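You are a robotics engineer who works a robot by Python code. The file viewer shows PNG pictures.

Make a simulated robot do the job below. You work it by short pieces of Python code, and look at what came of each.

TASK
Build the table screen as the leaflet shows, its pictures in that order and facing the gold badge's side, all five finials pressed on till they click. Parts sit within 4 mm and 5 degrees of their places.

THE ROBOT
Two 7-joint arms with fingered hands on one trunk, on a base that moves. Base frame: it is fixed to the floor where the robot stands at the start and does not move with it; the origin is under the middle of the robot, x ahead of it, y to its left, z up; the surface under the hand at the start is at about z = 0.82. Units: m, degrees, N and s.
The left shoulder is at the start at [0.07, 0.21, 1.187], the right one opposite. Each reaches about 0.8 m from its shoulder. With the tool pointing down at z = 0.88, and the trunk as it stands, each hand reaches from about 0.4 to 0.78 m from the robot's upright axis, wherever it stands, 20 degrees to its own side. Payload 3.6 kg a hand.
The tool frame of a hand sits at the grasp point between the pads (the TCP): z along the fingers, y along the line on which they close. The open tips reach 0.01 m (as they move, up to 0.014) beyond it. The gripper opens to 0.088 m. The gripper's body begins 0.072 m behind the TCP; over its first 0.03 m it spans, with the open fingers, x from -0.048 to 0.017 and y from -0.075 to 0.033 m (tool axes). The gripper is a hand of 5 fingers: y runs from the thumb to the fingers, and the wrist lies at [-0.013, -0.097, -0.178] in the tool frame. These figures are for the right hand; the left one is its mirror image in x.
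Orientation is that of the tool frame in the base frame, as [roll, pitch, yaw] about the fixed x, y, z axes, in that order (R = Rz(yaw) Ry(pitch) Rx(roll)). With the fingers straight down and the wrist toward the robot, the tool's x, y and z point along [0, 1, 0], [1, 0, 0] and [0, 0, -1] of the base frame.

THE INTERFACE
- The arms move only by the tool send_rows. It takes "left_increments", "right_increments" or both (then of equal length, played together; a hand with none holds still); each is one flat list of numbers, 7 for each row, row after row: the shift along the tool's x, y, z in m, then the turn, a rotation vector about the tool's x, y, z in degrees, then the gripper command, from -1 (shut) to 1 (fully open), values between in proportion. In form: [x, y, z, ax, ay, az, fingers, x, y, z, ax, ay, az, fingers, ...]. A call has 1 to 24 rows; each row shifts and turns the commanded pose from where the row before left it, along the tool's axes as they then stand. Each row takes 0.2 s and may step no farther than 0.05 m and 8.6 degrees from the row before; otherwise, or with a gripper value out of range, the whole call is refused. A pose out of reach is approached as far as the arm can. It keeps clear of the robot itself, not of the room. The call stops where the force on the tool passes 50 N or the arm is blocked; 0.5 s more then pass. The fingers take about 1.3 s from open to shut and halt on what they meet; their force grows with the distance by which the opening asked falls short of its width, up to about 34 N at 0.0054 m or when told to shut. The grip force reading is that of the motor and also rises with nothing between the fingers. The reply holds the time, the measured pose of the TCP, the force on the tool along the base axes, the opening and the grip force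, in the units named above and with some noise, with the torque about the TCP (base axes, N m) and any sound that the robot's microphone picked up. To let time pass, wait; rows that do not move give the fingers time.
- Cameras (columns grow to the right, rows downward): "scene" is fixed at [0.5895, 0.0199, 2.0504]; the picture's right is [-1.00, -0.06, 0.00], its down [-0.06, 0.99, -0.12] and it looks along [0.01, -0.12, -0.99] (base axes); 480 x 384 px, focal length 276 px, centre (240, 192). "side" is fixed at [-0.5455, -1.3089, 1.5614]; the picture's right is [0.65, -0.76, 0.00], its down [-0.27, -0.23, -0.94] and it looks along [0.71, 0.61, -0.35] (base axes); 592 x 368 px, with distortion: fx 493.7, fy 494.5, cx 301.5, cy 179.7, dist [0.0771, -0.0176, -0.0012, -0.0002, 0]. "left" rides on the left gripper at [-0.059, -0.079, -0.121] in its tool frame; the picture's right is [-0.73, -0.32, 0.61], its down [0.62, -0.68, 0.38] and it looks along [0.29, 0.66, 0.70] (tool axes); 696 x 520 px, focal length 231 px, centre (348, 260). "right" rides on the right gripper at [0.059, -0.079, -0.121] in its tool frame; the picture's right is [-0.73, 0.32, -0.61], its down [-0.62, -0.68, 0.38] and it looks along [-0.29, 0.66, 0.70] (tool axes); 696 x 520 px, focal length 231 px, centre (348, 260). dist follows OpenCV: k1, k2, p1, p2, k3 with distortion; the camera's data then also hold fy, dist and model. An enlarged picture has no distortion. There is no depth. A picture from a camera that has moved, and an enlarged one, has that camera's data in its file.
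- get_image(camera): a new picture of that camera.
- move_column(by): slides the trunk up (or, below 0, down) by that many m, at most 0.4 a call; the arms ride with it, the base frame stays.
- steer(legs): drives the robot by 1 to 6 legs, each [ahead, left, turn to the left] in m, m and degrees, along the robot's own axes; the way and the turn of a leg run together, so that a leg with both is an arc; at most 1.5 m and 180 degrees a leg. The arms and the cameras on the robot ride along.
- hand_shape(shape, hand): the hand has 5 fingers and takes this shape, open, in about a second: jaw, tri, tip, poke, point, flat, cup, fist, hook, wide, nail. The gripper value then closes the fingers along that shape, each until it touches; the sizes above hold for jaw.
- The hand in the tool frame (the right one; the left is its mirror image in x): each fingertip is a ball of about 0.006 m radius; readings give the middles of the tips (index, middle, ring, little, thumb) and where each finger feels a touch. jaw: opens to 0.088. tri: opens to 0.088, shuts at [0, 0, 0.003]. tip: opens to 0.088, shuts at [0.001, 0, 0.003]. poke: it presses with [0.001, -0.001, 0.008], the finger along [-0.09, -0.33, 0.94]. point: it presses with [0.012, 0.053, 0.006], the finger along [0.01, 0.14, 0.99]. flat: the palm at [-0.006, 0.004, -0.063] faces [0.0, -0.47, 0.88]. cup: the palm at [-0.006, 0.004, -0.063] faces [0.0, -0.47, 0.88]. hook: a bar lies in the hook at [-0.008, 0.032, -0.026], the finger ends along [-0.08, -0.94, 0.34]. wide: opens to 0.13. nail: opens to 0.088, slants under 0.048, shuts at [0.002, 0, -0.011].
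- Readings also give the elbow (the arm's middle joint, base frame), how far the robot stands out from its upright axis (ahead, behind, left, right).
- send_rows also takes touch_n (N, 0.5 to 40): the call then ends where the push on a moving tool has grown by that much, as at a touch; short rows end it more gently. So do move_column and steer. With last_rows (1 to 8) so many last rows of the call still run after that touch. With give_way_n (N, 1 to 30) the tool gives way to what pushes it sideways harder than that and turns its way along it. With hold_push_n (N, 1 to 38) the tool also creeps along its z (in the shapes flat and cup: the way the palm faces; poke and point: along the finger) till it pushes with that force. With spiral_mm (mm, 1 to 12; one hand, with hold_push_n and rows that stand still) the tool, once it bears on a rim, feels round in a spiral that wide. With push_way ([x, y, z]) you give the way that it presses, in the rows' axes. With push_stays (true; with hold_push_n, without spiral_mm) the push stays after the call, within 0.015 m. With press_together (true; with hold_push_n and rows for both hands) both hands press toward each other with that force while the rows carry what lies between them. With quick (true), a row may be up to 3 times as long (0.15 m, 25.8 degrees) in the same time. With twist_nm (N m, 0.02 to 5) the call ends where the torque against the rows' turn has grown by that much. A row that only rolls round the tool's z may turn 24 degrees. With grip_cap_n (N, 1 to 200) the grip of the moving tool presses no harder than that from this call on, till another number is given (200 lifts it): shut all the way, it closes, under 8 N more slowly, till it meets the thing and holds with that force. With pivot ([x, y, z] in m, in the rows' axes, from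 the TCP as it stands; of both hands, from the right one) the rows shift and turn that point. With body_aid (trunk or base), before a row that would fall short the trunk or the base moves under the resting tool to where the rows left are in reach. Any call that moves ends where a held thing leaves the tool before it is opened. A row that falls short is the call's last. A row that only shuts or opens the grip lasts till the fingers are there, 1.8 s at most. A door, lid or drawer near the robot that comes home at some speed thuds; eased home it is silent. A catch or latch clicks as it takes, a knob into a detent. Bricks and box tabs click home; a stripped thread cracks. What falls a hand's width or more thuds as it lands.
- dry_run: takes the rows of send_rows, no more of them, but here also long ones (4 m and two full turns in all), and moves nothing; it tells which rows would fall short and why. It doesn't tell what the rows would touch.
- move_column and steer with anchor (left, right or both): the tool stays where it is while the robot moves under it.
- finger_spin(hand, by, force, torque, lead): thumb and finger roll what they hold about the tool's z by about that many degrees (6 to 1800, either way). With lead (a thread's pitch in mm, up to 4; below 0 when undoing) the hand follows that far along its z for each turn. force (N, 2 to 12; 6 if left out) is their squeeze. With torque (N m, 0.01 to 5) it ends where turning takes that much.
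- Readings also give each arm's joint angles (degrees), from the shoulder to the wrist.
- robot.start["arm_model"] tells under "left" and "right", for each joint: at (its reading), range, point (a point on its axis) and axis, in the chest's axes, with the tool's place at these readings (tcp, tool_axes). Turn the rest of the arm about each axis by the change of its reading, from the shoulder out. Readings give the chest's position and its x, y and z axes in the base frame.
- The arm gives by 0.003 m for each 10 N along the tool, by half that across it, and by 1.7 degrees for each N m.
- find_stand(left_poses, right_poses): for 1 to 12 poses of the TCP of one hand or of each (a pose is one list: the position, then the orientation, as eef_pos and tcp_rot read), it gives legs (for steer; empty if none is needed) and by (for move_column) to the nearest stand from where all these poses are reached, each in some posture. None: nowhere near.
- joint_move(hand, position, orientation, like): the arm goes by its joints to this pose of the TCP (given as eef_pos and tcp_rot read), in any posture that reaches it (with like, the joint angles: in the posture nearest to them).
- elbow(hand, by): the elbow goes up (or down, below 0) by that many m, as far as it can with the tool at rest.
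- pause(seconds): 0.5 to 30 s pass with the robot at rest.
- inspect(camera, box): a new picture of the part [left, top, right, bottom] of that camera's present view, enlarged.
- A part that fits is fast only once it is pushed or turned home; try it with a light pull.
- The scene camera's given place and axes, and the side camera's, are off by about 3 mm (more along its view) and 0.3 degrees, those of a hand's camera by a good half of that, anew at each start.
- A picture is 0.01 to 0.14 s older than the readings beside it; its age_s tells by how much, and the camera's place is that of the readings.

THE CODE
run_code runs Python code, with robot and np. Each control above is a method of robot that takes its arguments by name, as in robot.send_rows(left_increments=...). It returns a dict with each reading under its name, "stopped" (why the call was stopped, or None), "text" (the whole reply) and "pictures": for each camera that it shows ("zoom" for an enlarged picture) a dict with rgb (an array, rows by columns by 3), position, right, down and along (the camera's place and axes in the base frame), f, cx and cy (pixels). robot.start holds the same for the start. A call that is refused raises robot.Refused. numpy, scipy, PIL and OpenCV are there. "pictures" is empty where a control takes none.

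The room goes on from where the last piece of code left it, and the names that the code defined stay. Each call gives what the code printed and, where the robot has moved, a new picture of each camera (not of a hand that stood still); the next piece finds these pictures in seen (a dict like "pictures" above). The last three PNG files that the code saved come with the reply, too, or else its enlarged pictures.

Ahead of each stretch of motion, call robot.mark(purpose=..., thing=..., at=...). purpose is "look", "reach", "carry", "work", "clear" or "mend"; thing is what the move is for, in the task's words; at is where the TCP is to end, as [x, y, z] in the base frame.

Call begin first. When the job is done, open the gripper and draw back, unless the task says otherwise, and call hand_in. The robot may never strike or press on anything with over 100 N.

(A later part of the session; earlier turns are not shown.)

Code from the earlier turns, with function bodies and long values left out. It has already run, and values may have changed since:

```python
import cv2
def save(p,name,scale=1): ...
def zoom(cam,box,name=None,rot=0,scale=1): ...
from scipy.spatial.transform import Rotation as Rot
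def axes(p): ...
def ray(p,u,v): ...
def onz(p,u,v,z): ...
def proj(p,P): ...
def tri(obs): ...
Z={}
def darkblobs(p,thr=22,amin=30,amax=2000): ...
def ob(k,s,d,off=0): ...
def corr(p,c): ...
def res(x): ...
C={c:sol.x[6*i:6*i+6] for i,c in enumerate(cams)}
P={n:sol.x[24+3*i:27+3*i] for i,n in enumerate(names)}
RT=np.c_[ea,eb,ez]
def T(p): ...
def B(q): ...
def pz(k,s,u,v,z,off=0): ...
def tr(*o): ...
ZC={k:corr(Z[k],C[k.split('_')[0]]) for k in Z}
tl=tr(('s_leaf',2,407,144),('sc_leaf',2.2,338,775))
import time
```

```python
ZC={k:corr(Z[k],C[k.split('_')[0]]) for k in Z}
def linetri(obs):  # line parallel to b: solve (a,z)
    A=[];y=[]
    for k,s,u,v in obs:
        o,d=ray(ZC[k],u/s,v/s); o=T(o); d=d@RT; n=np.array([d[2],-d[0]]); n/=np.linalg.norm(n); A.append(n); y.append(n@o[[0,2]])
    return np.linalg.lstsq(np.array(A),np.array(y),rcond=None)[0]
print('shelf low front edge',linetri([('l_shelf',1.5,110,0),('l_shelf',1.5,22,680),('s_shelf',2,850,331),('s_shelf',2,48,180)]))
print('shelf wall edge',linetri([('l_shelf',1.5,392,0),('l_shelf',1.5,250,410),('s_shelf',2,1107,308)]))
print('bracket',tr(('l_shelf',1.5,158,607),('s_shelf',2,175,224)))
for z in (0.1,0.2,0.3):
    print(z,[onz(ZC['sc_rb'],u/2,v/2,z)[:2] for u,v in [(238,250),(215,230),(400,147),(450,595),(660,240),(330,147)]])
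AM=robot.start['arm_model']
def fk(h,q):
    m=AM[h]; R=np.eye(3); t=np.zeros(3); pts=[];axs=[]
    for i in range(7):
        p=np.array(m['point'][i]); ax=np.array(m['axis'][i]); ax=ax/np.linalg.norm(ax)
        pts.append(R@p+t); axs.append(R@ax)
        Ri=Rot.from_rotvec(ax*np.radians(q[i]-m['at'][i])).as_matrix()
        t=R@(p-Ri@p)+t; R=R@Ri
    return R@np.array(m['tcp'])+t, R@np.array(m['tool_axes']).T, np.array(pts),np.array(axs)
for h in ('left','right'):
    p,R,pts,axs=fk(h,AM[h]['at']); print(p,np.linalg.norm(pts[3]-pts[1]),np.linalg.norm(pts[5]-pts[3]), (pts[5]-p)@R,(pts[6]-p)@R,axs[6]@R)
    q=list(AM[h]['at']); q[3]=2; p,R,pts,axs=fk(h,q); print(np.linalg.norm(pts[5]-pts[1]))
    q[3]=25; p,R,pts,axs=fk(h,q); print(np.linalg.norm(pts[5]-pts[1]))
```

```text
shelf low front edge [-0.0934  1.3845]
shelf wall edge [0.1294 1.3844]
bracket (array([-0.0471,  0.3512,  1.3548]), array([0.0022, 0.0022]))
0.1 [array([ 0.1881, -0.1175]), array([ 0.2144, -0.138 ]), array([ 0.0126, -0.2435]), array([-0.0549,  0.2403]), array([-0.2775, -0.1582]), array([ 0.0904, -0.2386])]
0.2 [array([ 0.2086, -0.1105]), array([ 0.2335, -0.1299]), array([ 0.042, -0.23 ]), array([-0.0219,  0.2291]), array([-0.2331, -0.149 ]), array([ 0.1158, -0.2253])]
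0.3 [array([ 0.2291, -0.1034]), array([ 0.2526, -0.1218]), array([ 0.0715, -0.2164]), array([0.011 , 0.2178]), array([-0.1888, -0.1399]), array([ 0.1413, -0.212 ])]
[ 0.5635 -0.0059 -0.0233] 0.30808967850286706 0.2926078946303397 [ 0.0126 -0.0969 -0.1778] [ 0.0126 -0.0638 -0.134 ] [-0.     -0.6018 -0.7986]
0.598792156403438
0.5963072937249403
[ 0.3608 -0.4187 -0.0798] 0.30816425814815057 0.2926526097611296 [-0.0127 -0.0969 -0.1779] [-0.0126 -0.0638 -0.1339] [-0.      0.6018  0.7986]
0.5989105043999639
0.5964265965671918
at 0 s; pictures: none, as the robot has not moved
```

```python
A_=np.array([1.,0,0]);B_=np.array([0,1.,0]);Z_=np.array([0,0,1.])
def ori(y,z):
    z=np.array(z,float);z/=np.linalg.norm(z);y=np.array(y,float);y-=z*(y@z);y/=np.linalg.norm(y);return np.c_[np.cross(y,z),y,z]
def rot(ax,deg): return Rot.from_rotvec(np.array(ax,float)/np.linalg.norm(ax)*np.radians(deg)).as_matrix()
DOWN=ori(A_,-Z_)
def ik(h,p,R,q0,iters=60,mid=0.0):
    q=np.array(q0,float); lim=np.array(AM[h]['range'])
    for it in range(iters):
        pp,RR,pts,axs=fk(h,q)
        e=np.r_[p-pp,0.3*Rot.from_matrix(R@RR.T).as_rotvec()]
        if np.linalg.norm(e)<2e-4 and (mid==0 or it>20): break
        J=np.vstack([np.cross(axs,pp-pts).T,0.3*axs.T])
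        w=np.ones(7)
        for _ in range(3):
            Jw=J*w; Ji=Jw.T@np.linalg.inv(Jw@Jw.T+1e-4*np.eye(6)); dq=Ji@e
            if mid:
                u=(q-lim.mean(1))/((lim[:,1]-lim[:,0])/2); dq+=w*((np.eye(7)-Ji@Jw)@(-mid*u**5))
            bad=((q<=lim[:,0]+.01)&(dq<0))|((q>=lim[:,1]-.01)&(dq>0))
            if not bad.any(): break
            w[bad]=0
        dq=np.degrees(dq); dq*=min(1,20/max(1e-9,abs(dq).max())); q=np.clip(q+dq,lim[:,0],lim[:,1])
    return q,np.linalg.norm(e),pts
def chest(stand,p,R):
    a0,b0,hd,zc=stand; Rc=rot(Z_,hd); return Rc.T@(np.array(p)-[a0,b0,zc]),Rc.T@R
rng=np.random.default_rng(0)
def best(h,stand,p,R,n=4):
    pc,Rc=chest(stand,p,R); lim=np.array(AM[h]['range']); out=[]
    for i in range(n):
        q0=np.array(AM[h]['at'])+(rng.normal(size=7)*30 if i else 0)
        q,e,pts=ik(h,pc,Rc,np.clip(q0,lim[:,0],lim[:,1]),mid=0.3,iters=50)
        q,e,pts=ik(h,pc,Rc,q)
        mg=np.minimum(q-lim[:,0],lim[:,1]-q).min()
        out.append((e if e>5e-4 else 0,-mg,q,pts[3]@rot(Z_,stand[2]).T+[stand[0],stand[1],stand[3]]))
    out.sort(key=lambda t:(t[0],t[1])); return out[0]
KEY={
 'L h1 lo':('left',[0,-0.176,1.02],DOWN),'L h5 lo':('left',[0,0.176,1.02],DOWN),'L h5 hi':('left',[0,0.176,1.1],DOWN),
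 'L pan4 hi':('left',[0,0.132,1.165],rot(A_,-30)@DOWN),'L pan1 hi':('left',[0,-0.132,1.165],rot(A_,-30)@DOWN),
 'L pan4 hi R':('left',[0,0.132,1.155],rot(A_,30)@DOWN),'L pan1 hi R':('left',[0,-0.132,1.155],rot(A_,30)@DOWN),
 'R p1':('right',[-0.25,-0.382,0.836],DOWN),'R p5':('right',[-0.097,-0.382,0.836],DOWN),
 'R aFR':('right',[-0.102,-0.71,0.838],DOWN),'R aNL':('right',[-0.175,-0.62,0.838],DOWN),
 'R ho':('right',[-0.12,-0.2,0.98],ori(B_,A_)),'L ho':('left',[-0.12,-0.2,1.09],DOWN),
 'R ho ap':('right',[-0.12,-0.2,1.09],ori(Z_,A_)),
 'R blue+':('right',[0.0,-0.343,0.838],rot(B_,-12)@ori(B_,-Z_)),'R yel+':('right',[0.0,-0.45,0.838],rot(B_,-12)@ori(B_,-Z_)),
 'R pink-':('right',[0.0,-0.563,0.838],rot(B_,-12)@ori(-B_,-Z_)),'R grn-':('right',[0.0,-0.673,0.838],rot(B_,-12)@ori(-B_,-Z_)),
}
def test(stand,keys=KEY):
    for k,(h,p,R) in keys.items():
        e,m,q,el=best(h,stand,p,R); print(f'{k:12s} err {e:.3f} margin {-m:5.1f}',np.round(q).astype(int),np.round(el,2))
print((rot(A_,-30)@DOWN)[:,2],(rot(B_,-12)@ori(B_,-Z_))[:,2])
test((-0.655,-0.24,0,1.186))
r=robot.dry_run(right_increments=[0,0,0.05,0,0,0,1]); print(r)
```

```text
[ 0.    -0.5   -0.866] [ 0.2079  0.     -0.9781]
L h1 lo      err 0.000 margin  18.1 [  99   20 -103   75   68  -63   63] [-0.29  0.05  1.23]
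L h5 lo      err 0.000 margin  27.1 [ 93  55 -93  65  85 -54  12] [-0.39  0.21  1.2 ]
L h5 hi      err 0.000 margin  18.9 [103  53 -95  61  89 -62   9] [-0.39  0.2   1.23]
L pan4 hi    err 0.000 margin  12.0 [101  51 -82  48 111 -69   7] [-0.37  0.19  1.23]
L pan1 hi    err 0.000 margin  25.5 [104  36 -90  76  93 -55  52] [-0.33  0.13  1.25]
L pan4 hi R  err 0.000 margin   8.6 [ 117   43 -111   74   67  -72   22] [-0.37  0.16  1.29]
L pan1 hi R  err 0.000 margin   3.5 [ 121    7 -121   64   83  -78   44] [-0.32 -0.02  1.33]
R p1         err 0.000 margin   1.3 [ 51  52 -86 131  17 -80  84] [-0.42 -0.67  1.06]
R p5         err 0.000 margin   7.7 [ 40  34 -55  99  23 -73  52] [-0.4  -0.6   0.99]
R aFR        err 0.000 margin  32.5 [ 27  60 -29  77  62 -48   3] [-0.49 -0.71  1.05]
R aNL        err 0.000 margin  31.6 [  8  68 -25 107  45 -49  33] [-0.54 -0.73  1.07]
R ho         err 0.000 margin  20.1 [   4   -3  -27  113   20  -29 -108] [-0.54 -0.42  0.88]
L ho         err 0.000 margin  14.0 [ 122   24 -113  105   78  -67   84] [-0.33  0.07  1.33]
R ho ap      err 0.000 margin  25.0 [ 25   6 -56 102 -96 -56  89] [-0.44 -0.46  0.92]
R blue+      err 0.134 margin   0.0 [-66 147  32  91  -2  20  71] [-0.33 -0.6   1.27]
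R yel+       err 0.000 margin  10.3 [  67   20  -60   24  101  -71 -103] [-0.31 -0.53  1.08]
R pink-      err 0.000 margin   3.3 [  78   25 -107   50   57  -78  131] [-0.31 -0.55  1.12]
R grn-       err 0.088 margin   0.0 [-66 147  15  79  83 -45 142] [-0.34 -0.61  1.27]
{'stopped': None, 'text': 'every row is in reach\nright fingertips at the last pose, as now bent (base frame): [[0.413, -0.416, 1.053], [0.414, -0.43, 1.052], [0.414, -0.444, 1.055], [0.412, -0.457, 1.071], [0.314, -0.421, 1.054]]', 'every row is in reach': '', 'right fingertips at the last pose, as now bent (base frame)': [[0.413, -0.416, 1.053], [0.414, -0.43, 1.052], [0.414, -0.444, 1.055], [0.412, -0.457, 1.071], [0.314, -0.421, 1.054]], 'pictures': {}}
at 0 s; pictures: scene, side
```

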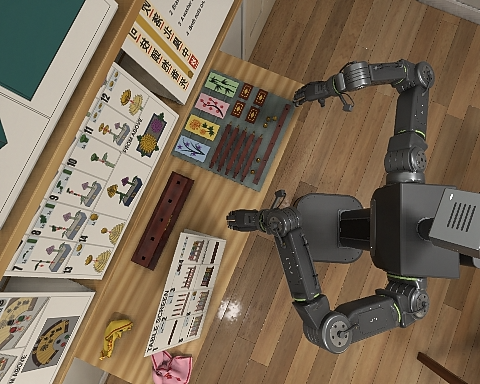

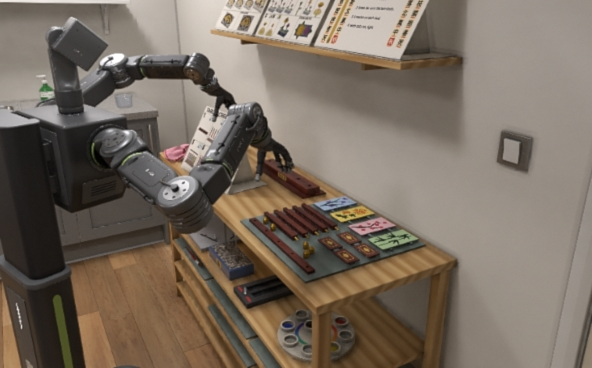

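```python
SEED={'left':[np.array([100,35,-100,70,80,-60,40.])],'right':[np.array([35,45,-40,90,40,-60,30.]),np.array([20,20,-30,100,20,-30,-100.]),np.array([70,25,-90,50,60,-70,120.]),np.array([60,25,-55,40,95,-65,-100.])]}
def best(h,stand,p,R,n=4):
    pc,Rc=chest(stand,p,R); lim=np.array(AM[h]['range']); out=[]
    for q0 in SEED[h]:
        q,e,pts=ik(h,pc,Rc,q0,mid=0.3,iters=40)
        q,e,pts=ik(h,pc,Rc,q,iters=25)
        mg=np.minimum(q-lim[:,0],lim[:,1]-q).min()
        out.append((e if e>5e-4 else 0,-mg,q,pts[3]@rot(Z_,stand[2]).T+[stand[0],stand[1],stand[3]]))
    out.sort(key=lambda t:(t[0],t[1])); return out[0]
KEY['R ho']=('right',[-0.13,-0.2,1.0],ori(B_,A_)); KEY['L ho']=('left',[-0.13,-0.2,1.106],DOWN)
ks=list(KEY); print(ks)
t0=time.time()
for st in [(-0.655,-0.17,0,1.186),(-0.655,-0.17,0,1.25),(-0.655,-0.24,0,1.25),(-0.68,-0.17,0,1.25),(-0.655,-0.3,0,1.2),(-0.67,-0.2,10,1.22)]:
    row=[]
    for k in ks:
        h,p,R=KEY[k]; e,m,q,el=best(h,st,p,R); row.append(int(-m) if e==0 else -int(e*1000))
    print(st,row)
print(time.time()-t0)
```

```text
['L h1 lo', 'L h5 lo', 'L h5 hi', 'L pan4 hi', 'L pan1 hi', 'L pan4 hi R', 'L pan1 hi R', 'R p1', 'R p5', 'R aFR', 'R aNL', 'R ho', 'L ho', 'R ho ap', 'R blue+', 'R yel+', 'R pink-', 'R grn-']
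(-0.655, -0.17, 0, 1.186) [15, 23, 16, 16, 23, 6, 0, 11, 25, 47, 46, 21, 13, 32, 15, -13, 6, 15]
(-0.655, -0.17, 0, 1.25) [17, 29, 21, 22, 27, 7, 2, 19, 31, 46, 55, 30, 13, 31, -16, -33, 15, -22]
(-0.655, -0.24, 0, 1.25) [19, 31, 22, 17, 27, 10, 5, 9, 24, 57, 45, 35, 13, 22, -12, -20, 8, -2]
(-0.68, -0.17, 0, 1.25) [19, 29, 22, 20, 27, 9, 2, 21, 33, 33, 57, 35, 13, 32, -41, -59, -17, -41]
(-0.655, -0.3, 0, 1.2) [18, 25, 17, 4, 23, 10, 5, 0, 17, 47, 32, 35, 11, 19, 21, 17, 5, 6]
(-0.67, -0.2, 10, 1.22) [16, 27, 20, 13, 25, 11, 1, 13, 27, 59, 44, 23, 15, 27, 21, 8, 8, 17]
8.500739336013794
at 0 s; pictures: none, as the robot has not moved
```

```python
for i in range(4):
    r=robot.get_image(camera='left'); p=r['pictures']['left']; print(list(r.keys()),p['position'],p['along'],p['right'],r.get('left_eef_pos'))
print(r['text'])
```

```text
['stopped', 'text', 'taken', 'pictures'] [ 0.4912 -0.0678  1.282 ] [ 0.6555  0.2905 -0.6971] [-0.3242 -0.7254 -0.6072] None
['stopped', 'text', 'taken', 'pictures'] [ 0.4912 -0.0678  1.282 ] [ 0.6555  0.2905 -0.6971] [-0.3242 -0.7254 -0.6072] None
['stopped', 'text', 'taken', 'pictures'] [ 0.4912 -0.0678  1.282 ] [ 0.6555  0.2905 -0.6971] [-0.3242 -0.7254 -0.6072] None
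['stopped', 'text', 'taken', 'pictures'] [ 0.4912 -0.0678  1.282 ] [ 0.6555  0.2905 -0.6971] [-0.3242 -0.7254 -0.6072] None
taken
at 0 s; pictures: none, as the robot has not moved
```

```python
S=dict(robot.start)
LOG=[]
def upd(r,quiet=False):
    S.update({k:v for k,v in r.items() if k!='pictures'}); LOG.append({k:v for k,v in r.items() if k!='pictures'})
    extra=[k for k in r if k not in robot.start and k not in('pictures',)]
    if r.get('stopped'): print('STOPPED:',r['stopped'])
    for k in extra: print('  >>',k,r[k])
    return r
def pose(h):
    return T(S[h+'_eef_pos']), RT.T@Rot.from_euler('xyz',S[h+'_tcp_rot'],degrees=True).as_matrix()
def show(*hs):
    for h in hs or ('left','right'):
        p,R=pose(h); print(h,'p',p,'y',R[:,1].round(3),'z',R[:,2].round(3),'w',S[h+'_gripper_width'],'gf',S[h+'_finger_force'],'F',(np.array(S[h+'_wrist_force'])@RT).round(1),'q',np.round(S[h+'_joint angles']).astype(int),'el',T(S[h+'_elbow']).round(2))
def leg_to(a,b,hd):
    x,y,th=S['robot x, y, heading']; tgt=B([a,b,0])[:2]; dth=np.radians(hd-19.7-th)
    d=rot(Z_,-th)[:2,:2]@(tgt-[x,y])
    if abs(dth)>1e-4:
        M=np.array([[np.sin(dth),-(1-np.cos(dth))],[1-np.cos(dth),np.sin(dth)]])/dth; d=np.linalg.solve(M,d)
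    return [float(d[0]),float(d[1]),float(np.degrees(dth))]
def stand():
    x,y,th=S['robot x, y, heading']; t=T([x,y,0]); return (t[0],t[1],th+19.7,S['chest position'][2])
robot.mark(purpose='reach',thing='post',at=B([-0.25,-0.382,0.837]).tolist())
lg=leg_to(-0.672,-0.19,9); print(lg)
r=upd(robot.steer(legs=[lg])); print(stand()); show()
r=upd(robot.hand_shape(shape='tri',hand='left')); print(r['text'])
```

```text
[0.21996769986508277, 0.09082429211647693, -10.799999999999999]
(np.float64(-0.6765319445907629), np.float64(-0.18855692098027266), 8.399999999999999, 1.1869)
left p [-0.114  -0.1105  1.1619] y [ 0.988  0.156 -0.002] z [-0.002  0.003 -1.   ] w 0.0878 gf 0.1 F [ 0.3 -0.1  0.9] q [115  16 -95  87  79 -81  72] el [-0.38  0.13  1.31]
right p [-0.2517 -0.5501  1.1045] y [ 0.988  0.155 -0.002] z [-0.003  0.005 -1.   ] w 0.0876 gf 0.0 F [-0.6  0.7  0.3] q [-60  73  87 128  86 -81  22] el [-0.58 -0.69  1.16]
clock: 3.5
left_eef_pos: [0.7817, -0.0465, 1.1607]
left_tcp_rot: [-179.8, -0.2, 79.3]
left_wrist_force: [-0.1, 0.4, 0.1]
left_torque: [0.0, 0.04, 0.01]
left_gripper_width: 0.0864
left_finger_force: 0.0
left_shape: tri
left_fingertips: [[-0.0078, 0.049, 0.0015], [0.0067, 0.0497, 0.0026], [0.0211, -0.0054, -0.0424], [0.0312, -0.0076, -0.0471], [-0.0003, -0.0504, 0.0007]]
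left_joint angles: [114.9, 16.3, -95.2, 86.8, 78.8, -81.0, 72.0]
left_elbow: [0.6138, 0.2703, 1.3116]
right_eef_pos: [0.5045, -0.4143, 1.1029]
right_tcp_rot: [-179.9, -0.3, 79.2]
right_wrist_force: [0.0, 0.1, 0.9]
right_torque: [-0.02, -0.03, 0.0]
right_gripper_width: 0.0876
right_finger_force: 0.1
right_shape: jaw
right_fingertips: [[0.0052, 0.049, 0.0015], [-0.0094, 0.0503, 0.0029], [-0.0224, 0.0497, -0.0003], [-0.0363, 0.048, -0.0157], [-0.0003, -0.0504, 0.0005]]
right_joint angles: [-60.3, 72.7, 87.2, 128.5, 85.7, -81.0, 21.5]
right_elbow: [0.1437, -0.4372, 1.155]
trunk travel left (down, up): [-0.723, 0.217]
robot x, y, heading: [0.2249, 0.0701, -11.3]
stands out: [0.632, 0.267, 0.33, 0.575]
chest position: [0.2275, 0.0678, 1.1861]
chest axes: [[0.9821, -0.1886, -0.0022], [0.1886, 0.9821, 0.0015], [0.0019, -0.0019, 1.0]]
at 4 s; pictures: scene, right, left, side
```

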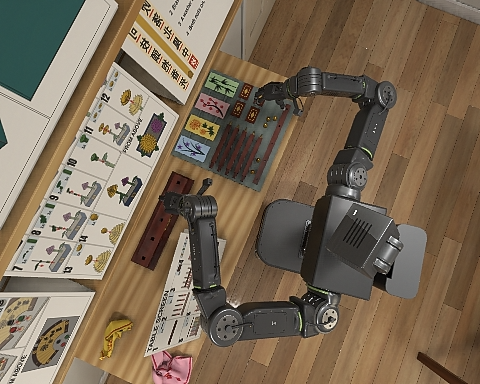

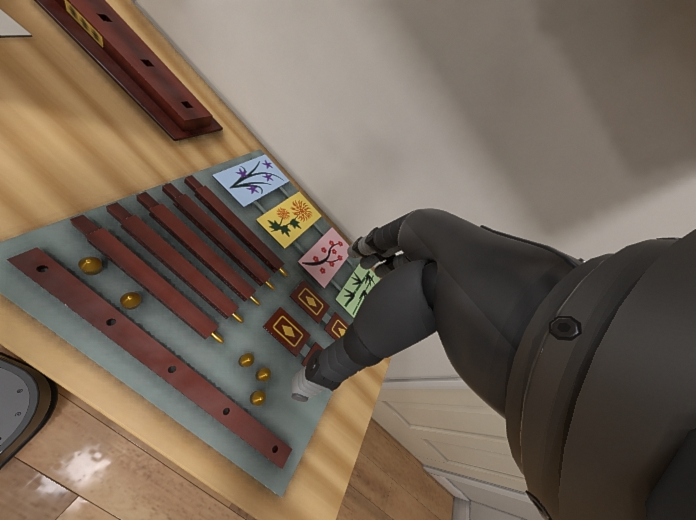

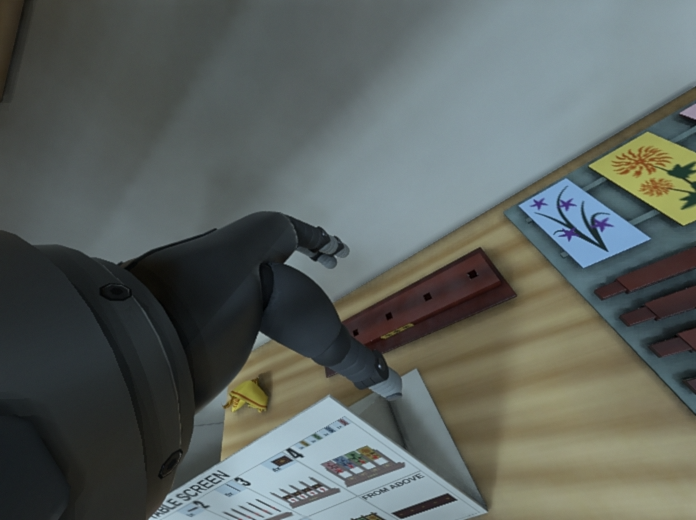

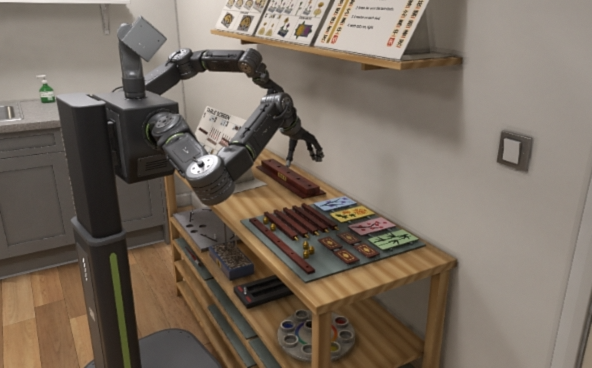

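```python
FULL={'left':(696,520),'right':(696,520),'scene':(480,384),'side':(592,368)}
def camnow(cam): return robot.get_image(camera=cam)['pictures'][cam]
def look(cam,Pt,half=None,p=None,mag=6):
    # enlarged picture centred on table-frame point
    p=p or camnow(cam); W,H=FULL[cam]
    u,v=proj(p,B(Pt))[0]; w,h=W/mag/2,H/mag/2
    u=np.clip(u,w,W-w); v=np.clip(v,h,H-h)
    z=robot.inspect(camera=cam,box=[int(round(u-w)),int(round(v-h)),int(round(u-w))+int(round(2*w)),int(round(v-h))+int(round(2*h))])['pictures']['zoom']; z['cam']=cam
    return z
def ortho(p,c,half,res,e1=None,e2=None):
    # picture rows: -e1 ... default: up = +a, right = -b
    e1=A_ if e1 is None else e1; e2=-B_ if e2 is None else e2
    h1,h2=(half,half) if np.isscalar(half) else half
    s1=-np.arange(-h1,h1+1e-9,res); s2=np.arange(-h2,h2+1e-9,res)
    G=np.array(c)+s1[:,None,None]*e1+s2[None,:,None]*e2
    uv=proj(p,B(G.reshape(-1,3))).reshape(len(s1),len(s2),2).astype(np.float32)-0.5
    return cv2.remap(p['rgb'],uv[...,0],uv[...,1],cv2.INTER_CUBIC),G
for h in ('left','right'):
    for nm,src,pp in (('start',robot.start,robot.start['pictures'][h]),('now',S,camnow(h))):
        R=Rot.from_euler('xyz',src[h+'_tcp_rot'],degrees=True).as_matrix()
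        print(h,nm,(np.array(pp['position'])-src[h+'_eef_pos'])@R,(axes(pp)@R).ravel().round(3))
zl=look('left',[0,-0.13,0.8566]); save(zl,'a.png',1.6)
zr=look('right',[-0.22,-0.32,0.84]); save(zr,'b.png',1.6)
zr2=look('right',[-0.2,-0.51,0.84]); save(zr2,'c.png',1.6)
```

```text
left start [-0.0584 -0.0767 -0.1216] [-0.725 -0.323  0.608  0.624 -0.681  0.383  0.291  0.657  0.696]
left now [-0.0567 -0.0794 -0.1221] [-0.727 -0.324  0.606  0.624 -0.679  0.386  0.287  0.659  0.696]
right start [ 0.0579 -0.0789 -0.1223] [-0.725  0.323 -0.608 -0.624 -0.681  0.383 -0.291  0.657  0.695]
right now [ 0.0588 -0.0778 -0.122 ] [-0.725  0.323 -0.609 -0.624 -0.682  0.381 -0.292  0.656  0.696]
at 4 s; pictures: a.png, b.png, c.png
```

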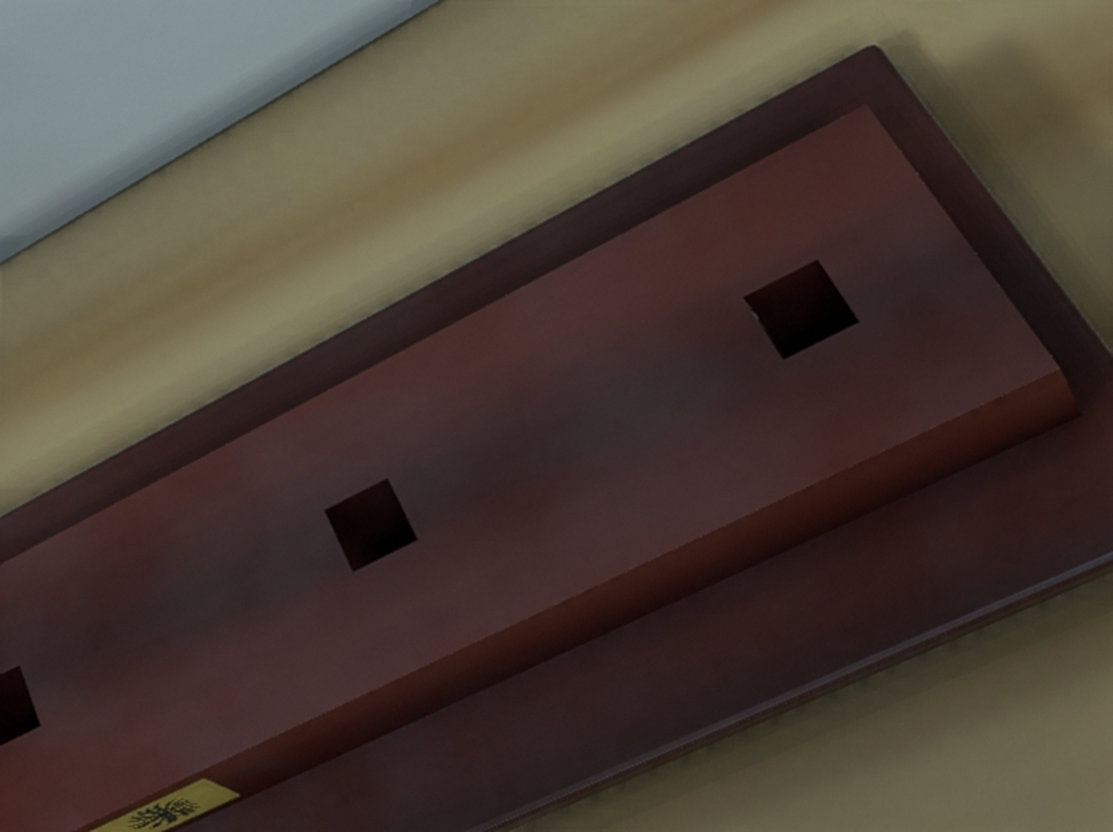

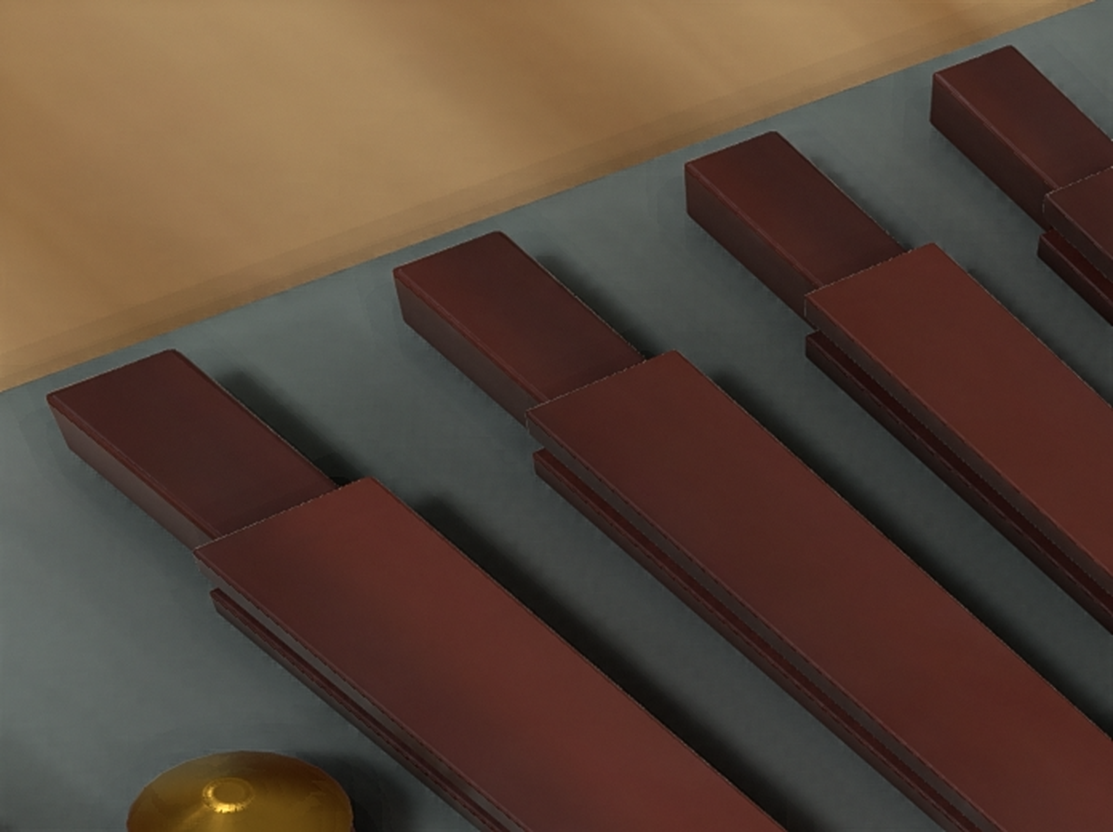

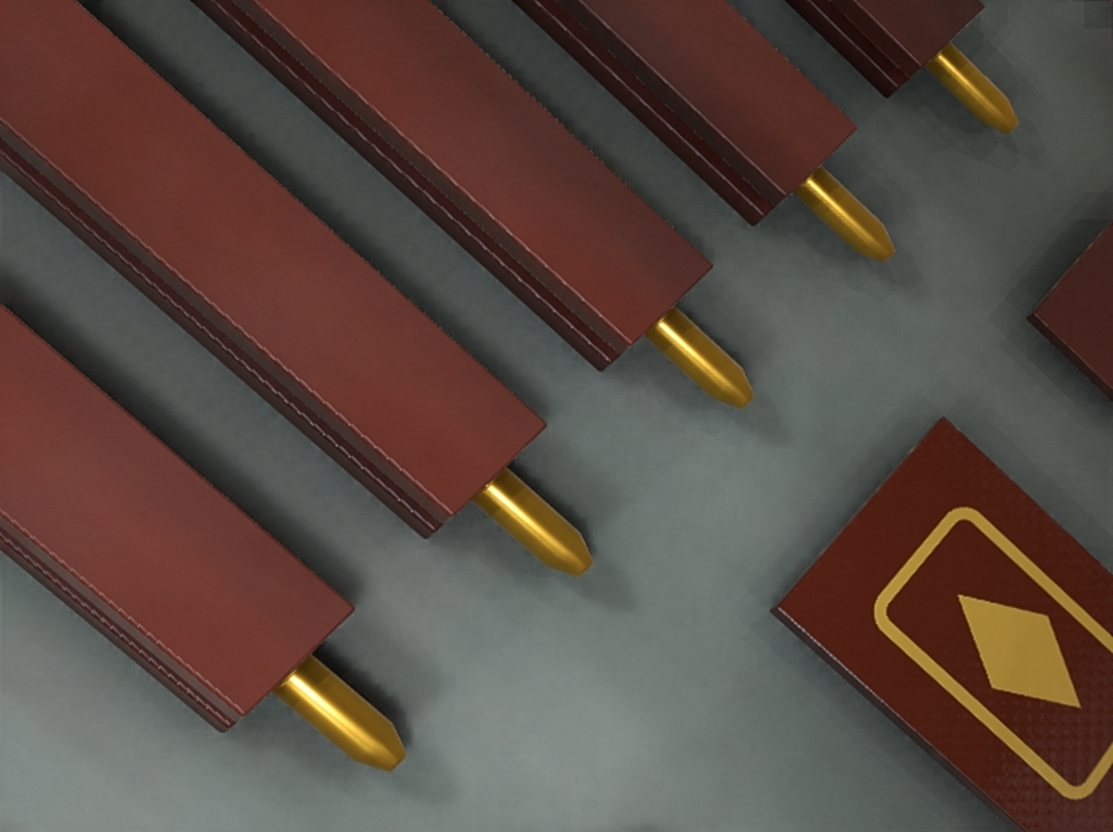

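```python
def gridimg(im,G,e1,e2,step=0.005,c=None):
    im=im.copy(); 
    s1=G[:,0]@e1; s2=G[0]@e2
    for s,axis in ((s1,0),(s2,1)):
        for val in np.arange(np.ceil(s.min()/step),np.floor(s.max()/step)+1)*step:
            i=int(np.argmin(abs(s-val)))
            if axis==0:
                im[i,::4]=(0,255,255); cv2.putText(im,f'{val*1000:.0f}',(2,i-2),0,0.4,(255,255,0),1)
            else:
                im[::4,i]=(0,255,255); cv2.putText(im,f'{val*1000:.0f}',(i+2,12),0,0.4,(255,255,0),1)
    return im
def gam(im,g=0.6): return (255*(im/255.)**g).astype(np.uint8)
def og(p,c,half,res,step=0.005,e1=A_,e2=-B_,g=0.7):
    im,G=ortho(p,c,half,res,e1,e2); return gridimg(gam(im,g),G,np.abs(e1),np.abs(e2),step)
ims=[og(zl,[0,-0.176,0.8566],0.015,0.00005),og(zl,[0,-0.088,0.8566],0.015,0.00005)]
save(np.hstack(ims),'a.png')
save(np.hstack([og(zr,[-0.23,-0.31,0.8455],(0.035,0.025),0.00008),og(zr,[-0.23,-0.31,0.843],(0.035,0.025),0.00008)]),'b.png')
save(np.hstack([og(zr2,[-0.23,-0.51,0.8455],(0.035,0.025),0.00008),og(zr2,[-0.23,-0.51,0.8366],(0.035,0.025),0.00008)]),'c.png')
```

```text
at 4 s; pictures: a.png, b.png, c.png
```

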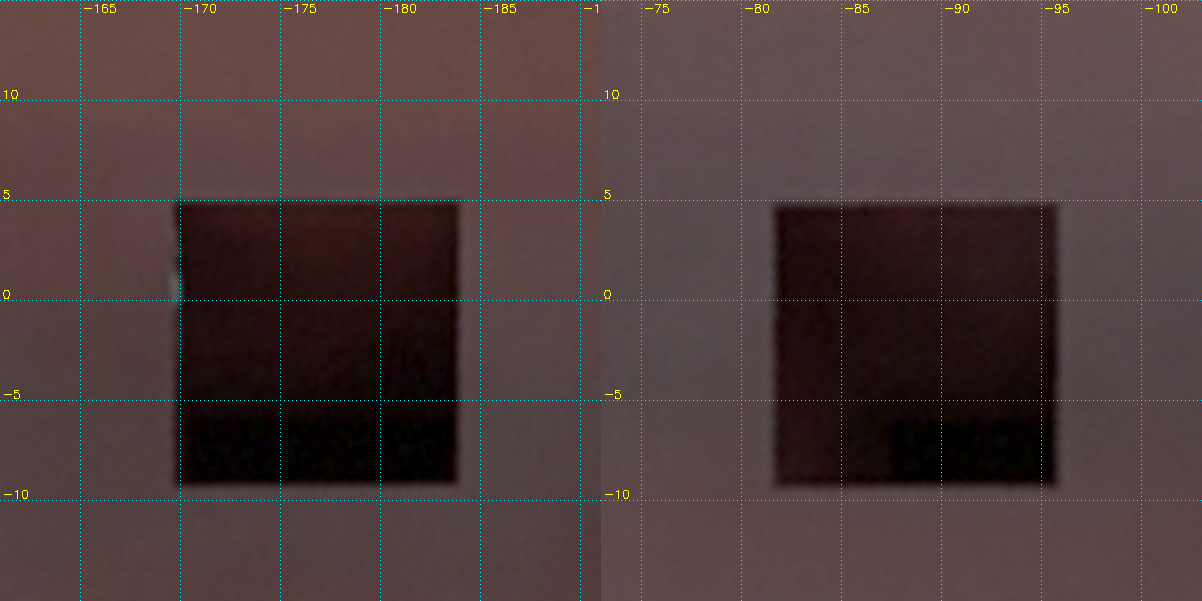

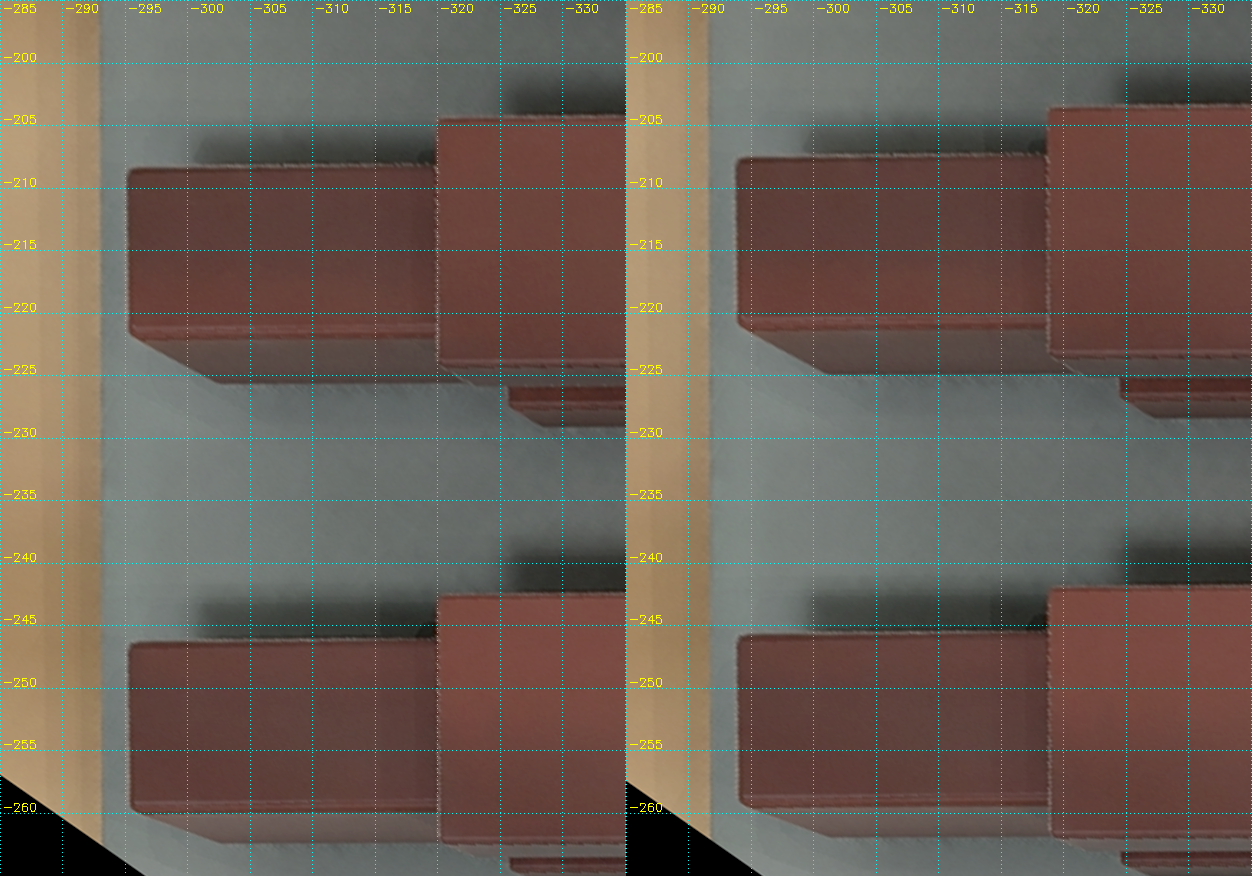

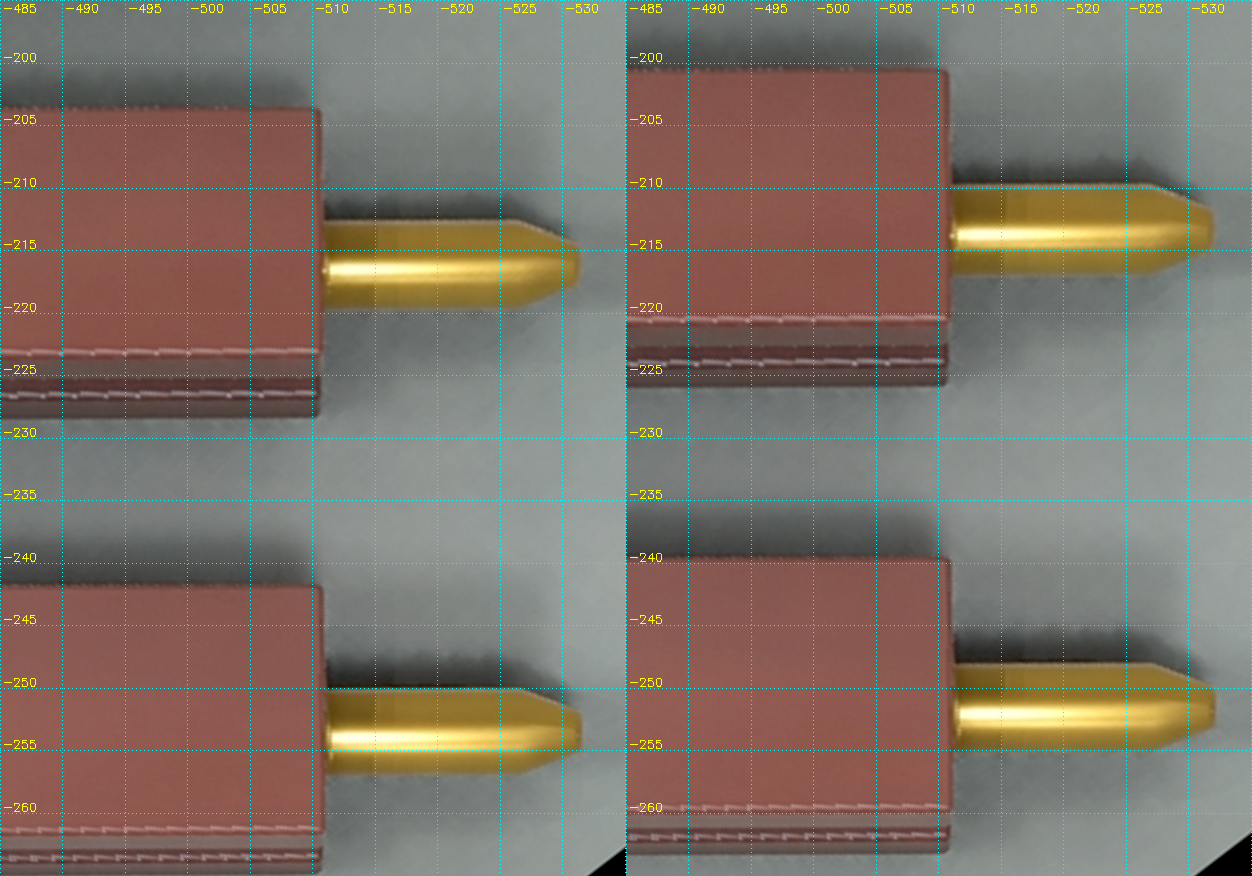

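```python
# nominal mounts (camera axes rows, in tool frame)
def _orth(M): U,_,Vt=np.linalg.svd(np.array(M,float)); return U@Vt
MNT={'left':(np.array([-0.0588,-0.0786,-0.1214]),_orth([[-0.7255,-0.323,0.608],[0.624,-0.681,0.383],[0.290,0.657,0.696]])),
     'right':(np.array([0.0588,-0.0786,-0.1214]),_orth([[-0.7255,0.323,-0.608],[-0.624,-0.681,0.383],[-0.290,0.657,0.696]]))}
CAL={c:np.zeros(6) for c in ('left','right','scene','side')}
CAL['scene']=C['sc'].copy(); CAL['side']=C['s'].copy()
def cc(p,cal=None):
    cam=p['cam']; c=(cal or CAL)[cam]
    if cam in('scene','side'): q=corr(p,c)
    else:
        A=axes(p); q=dict(p); q['position']=np.array(p['position'])+c[:3]@A
        q['right'],q['down'],q['along']=Rot.from_rotvec(c[3:]).as_matrix()@A
    return q
for k in Z: Z[k]['cam']={'sc':'scene','s':'side','l':'left','r':'right'}[k.split('_')[0]]
# landmarks (table frame)
LM={f'h{i}':T(P[f'h{i}']) for i in range(1,6)}; LM.update({f'r{i}':T(P[f'r{i}']) for i in range(1,6)})
for n in ('aFL','aFR','aNL','aNR'): LM[n]=T(P[n])
for c_ in 'bykg':
    cen=np.mean([T(P[c_+k]) for k in('FL','FR','NL','NR')],0)
    LM[c_+'1']=cen+[-0.035,0,0]; LM[c_+'2']=cen+[0.035,0,0]
TPL={}
RES=0.0002
def feat(im,n):
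    im=im.astype(np.float32)
    return im[...,0] if n[0] in 'hr' else im[...,1]
for n in LM:
    if n[0] in 'abykg':
        k={'a':'sc_rail','b':'sc_pan1','y':'sc_pan1','k':'sc_pan2','g':'sc_pan2'}[n[0]]
        TPL[n]=feat(ortho(cc(Z[k]),LM[n],(0.018,0.028) if n[0]=='a' else 0.028,RES)[0],n)
def inview(p,Pt,half):
    c=np.array([[1,1,0],[1,-1,0],[-1,1,0],[-1,-1,0]])*half+Pt
    q=(B(c)-p['position'])@np.array(p['along'])
    uv=proj(p,B(c)); H,W=p['rgb'].shape[:2]
    return (q>0).all() and (uv>1).all() and (uv[:,0]<W-1).all() and (uv[:,1]<H-1).all()
def detect(p,n,dbg=False):
    q=cc(p); Pt=LM[n]
    if n[0] in 'hr':
        if not inview(q,Pt,0.010): return None
        im,G=ortho(q,Pt,0.013,0.0001); f=im[...,0].astype(np.float32)
        f=cv2.GaussianBlur(f,(0,0),1.5)
        if n[0]=='h':
            # edges of the square by gradient
            out=[];sz=[]
            for ax in (0,1):
                g=np.gradient(f,axis=ax); pr=np.median(g[:,90:171] if ax==0 else g[90:171].T,axis=1)
                sc=np.array([-pr[i]+pr[i+141] for i in range(len(pr)-141)]); i=int(sc.argmax())
                def pk(j,s):
                    w=np.arange(max(j-7,0),min(j+8,len(pr))); y=np.clip(s*pr[w],0,None); y=np.clip(y-0.35*y.max(),0,None)
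                    return (w*y).sum()/max(y.sum(),1e-9),y.max()
                (e0,m0),(e1,m1)=pk(i,-1),pk(i+141,1); out.append((e0+e1)/2); sz.append((e1-e0)*0.1)
                if min(m0,m1)<0.25 or abs(sz[-1]-14.1)>0.7: return None
            X=Pt+np.array([0.013-out[0]*1e-4,0.013-out[1]*1e-4,0])
        else:
            gy,gx=np.gradient(f); th=np.linspace(0,2*np.pi,48,endpoint=False)
            K0=np.zeros((91,91),np.float32);K1=K0.copy(); yy,xx=np.mgrid[-45:46,-45:46]; rr=np.hypot(yy,xx)+1e-9; w=np.exp(-(rr-40)**2/8)
            gm=np.hypot(gx,gy)+0.7
            s=cv2.filter2D(gy/gm,-1,(w*yy/rr).astype(np.float32))+cv2.filter2D(gx/gm,-1,(w*xx/rr).astype(np.float32)); s/=w.sum()
            s[:70]=s[-70:]=0;s[:,:70]=s[:,-70:]=0
            i,j=np.unravel_index(s.argmax(),s.shape)
            if s.max()<0.4: return None
            X=Pt+np.array([0.013-i*1e-4,0.013-j*1e-4,0])
    else:
        t=TPL[n]; hh=((t.shape[0]-1)/2*RES+0.005,(t.shape[1]-1)/2*RES+0.005)
        if not inview(q,Pt,0.02): return None
        im,G=ortho(q,Pt,hh,RES); s=cv2.matchTemplate(feat(im,n),t,cv2.TM_CCOEFF_NORMED); i,j=np.unravel_index(s.argmax(),s.shape)
        if s.max()<0.85 or not(0<i<s.shape[0]-1 and 0<j<s.shape[1]-1): return None
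        di=0.5*(s[i-1,j]-s[i+1,j])/(s[i-1,j]-2*s[i,j]+s[i+1,j]); dj=0.5*(s[i,j-1]-s[i,j+1])/(s[i,j-1]-2*s[i,j]+s[i,j+1])
        X=Pt+np.array([0.005-(i+di)*RES,0.005-(j+dj)*RES,0])
    return X,proj(q,B(X))[0]
VIEWS=[]  # (stop id, pic-without-rgb, name, uv)
def addview(p,sid,ns=None):
    got=[]
    for n in ns or LM:
        d=detect(p,n)
        if d is not None: VIEWS.append((sid,{k:v for k,v in p.items() if k!='rgb'},n,d[1])); got.append(n)
    return got
for k in Z:
    if 'full' in k or k in('s_leaf','s_shelf','s_hand','sc_rb','l_shelf','sc_leaf'): continue
    print(k,addview(Z[k],Z[k]['cam']+'0'))
def survey(cam,sid,ns=None,mag=5):
    p=camnow(cam); p['cam']=cam; got=[]
    for n in ns or list(LM):
        if n in got or not inview(cc(p),LM[n],0.012): continue
        z=look(cam,LM[n],p=p,mag=mag if n[0] in 'hr' else 4); got+=addview(z,sid,[m for m in (ns or LM) if m not in got])
    return got
print(survey('left','left1')); print(survey('right','right1'))
```

```text
sc_base ['h1', 'h2', 'h3']
sc_base2 ['h3', 'h4', 'h5']
sc_post ['r2', 'r3', 'r4', 'r5']
sc_pan1 ['b1', 'b2', 'y1', 'y2']
sc_pan2 ['aFL', 'aFR', 'aNL', 'k1', 'k2', 'g1', 'g2']
sc_rail ['r1', 'r2', 'aFL', 'aFR', 'aNL', 'aNR', 'g1']
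sc_rail2 ['r3', 'r4', 'r5']
l_base ['h1', 'h2', 'h3', 'h4']
l_post ['h1', 'r5', 'b1', 'b2']
l_pan ['b1', 'b2', 'y1', 'y2']
r_post ['r4', 'r5', 'b1', 'b2', 'y1']
r_fin ['r2', 'aFL', 'aNL', 'aNR']
r_base ['h1', 'h2', 'h3', 'h4']
r_pan ['b1', 'b2', 'y1', 'y2']
r_rail ['r1', 'r2', 'r3', 'r4', 'r5', 'aFL', 'aNL', 'aNR', 'y1', 'y2']
s_mat ['r1', 'r2', 'r3', 'r4', 'r5', 'aFL', 'aFR', 'aNL', 'aNR', 'b1', 'y1', 'k1', 'k2', 'g1', 'g2']
s_base ['h1', 'h2', 'h5', 'b1']
['h1', 'h2', 'h3', 'h4', 'b1', 'b2', 'y2']
['h1', 'h2', 'h3', 'r1', 'r2', 'r3', 'r4', 'r5', 'aFL', 'aNL', 'k1', 'b1', 'b2', 'y1', 'y2', 'k2']
at 4 s; pictures: 071_zoom.png, 072_zoom.png, 073_zoom.png
```

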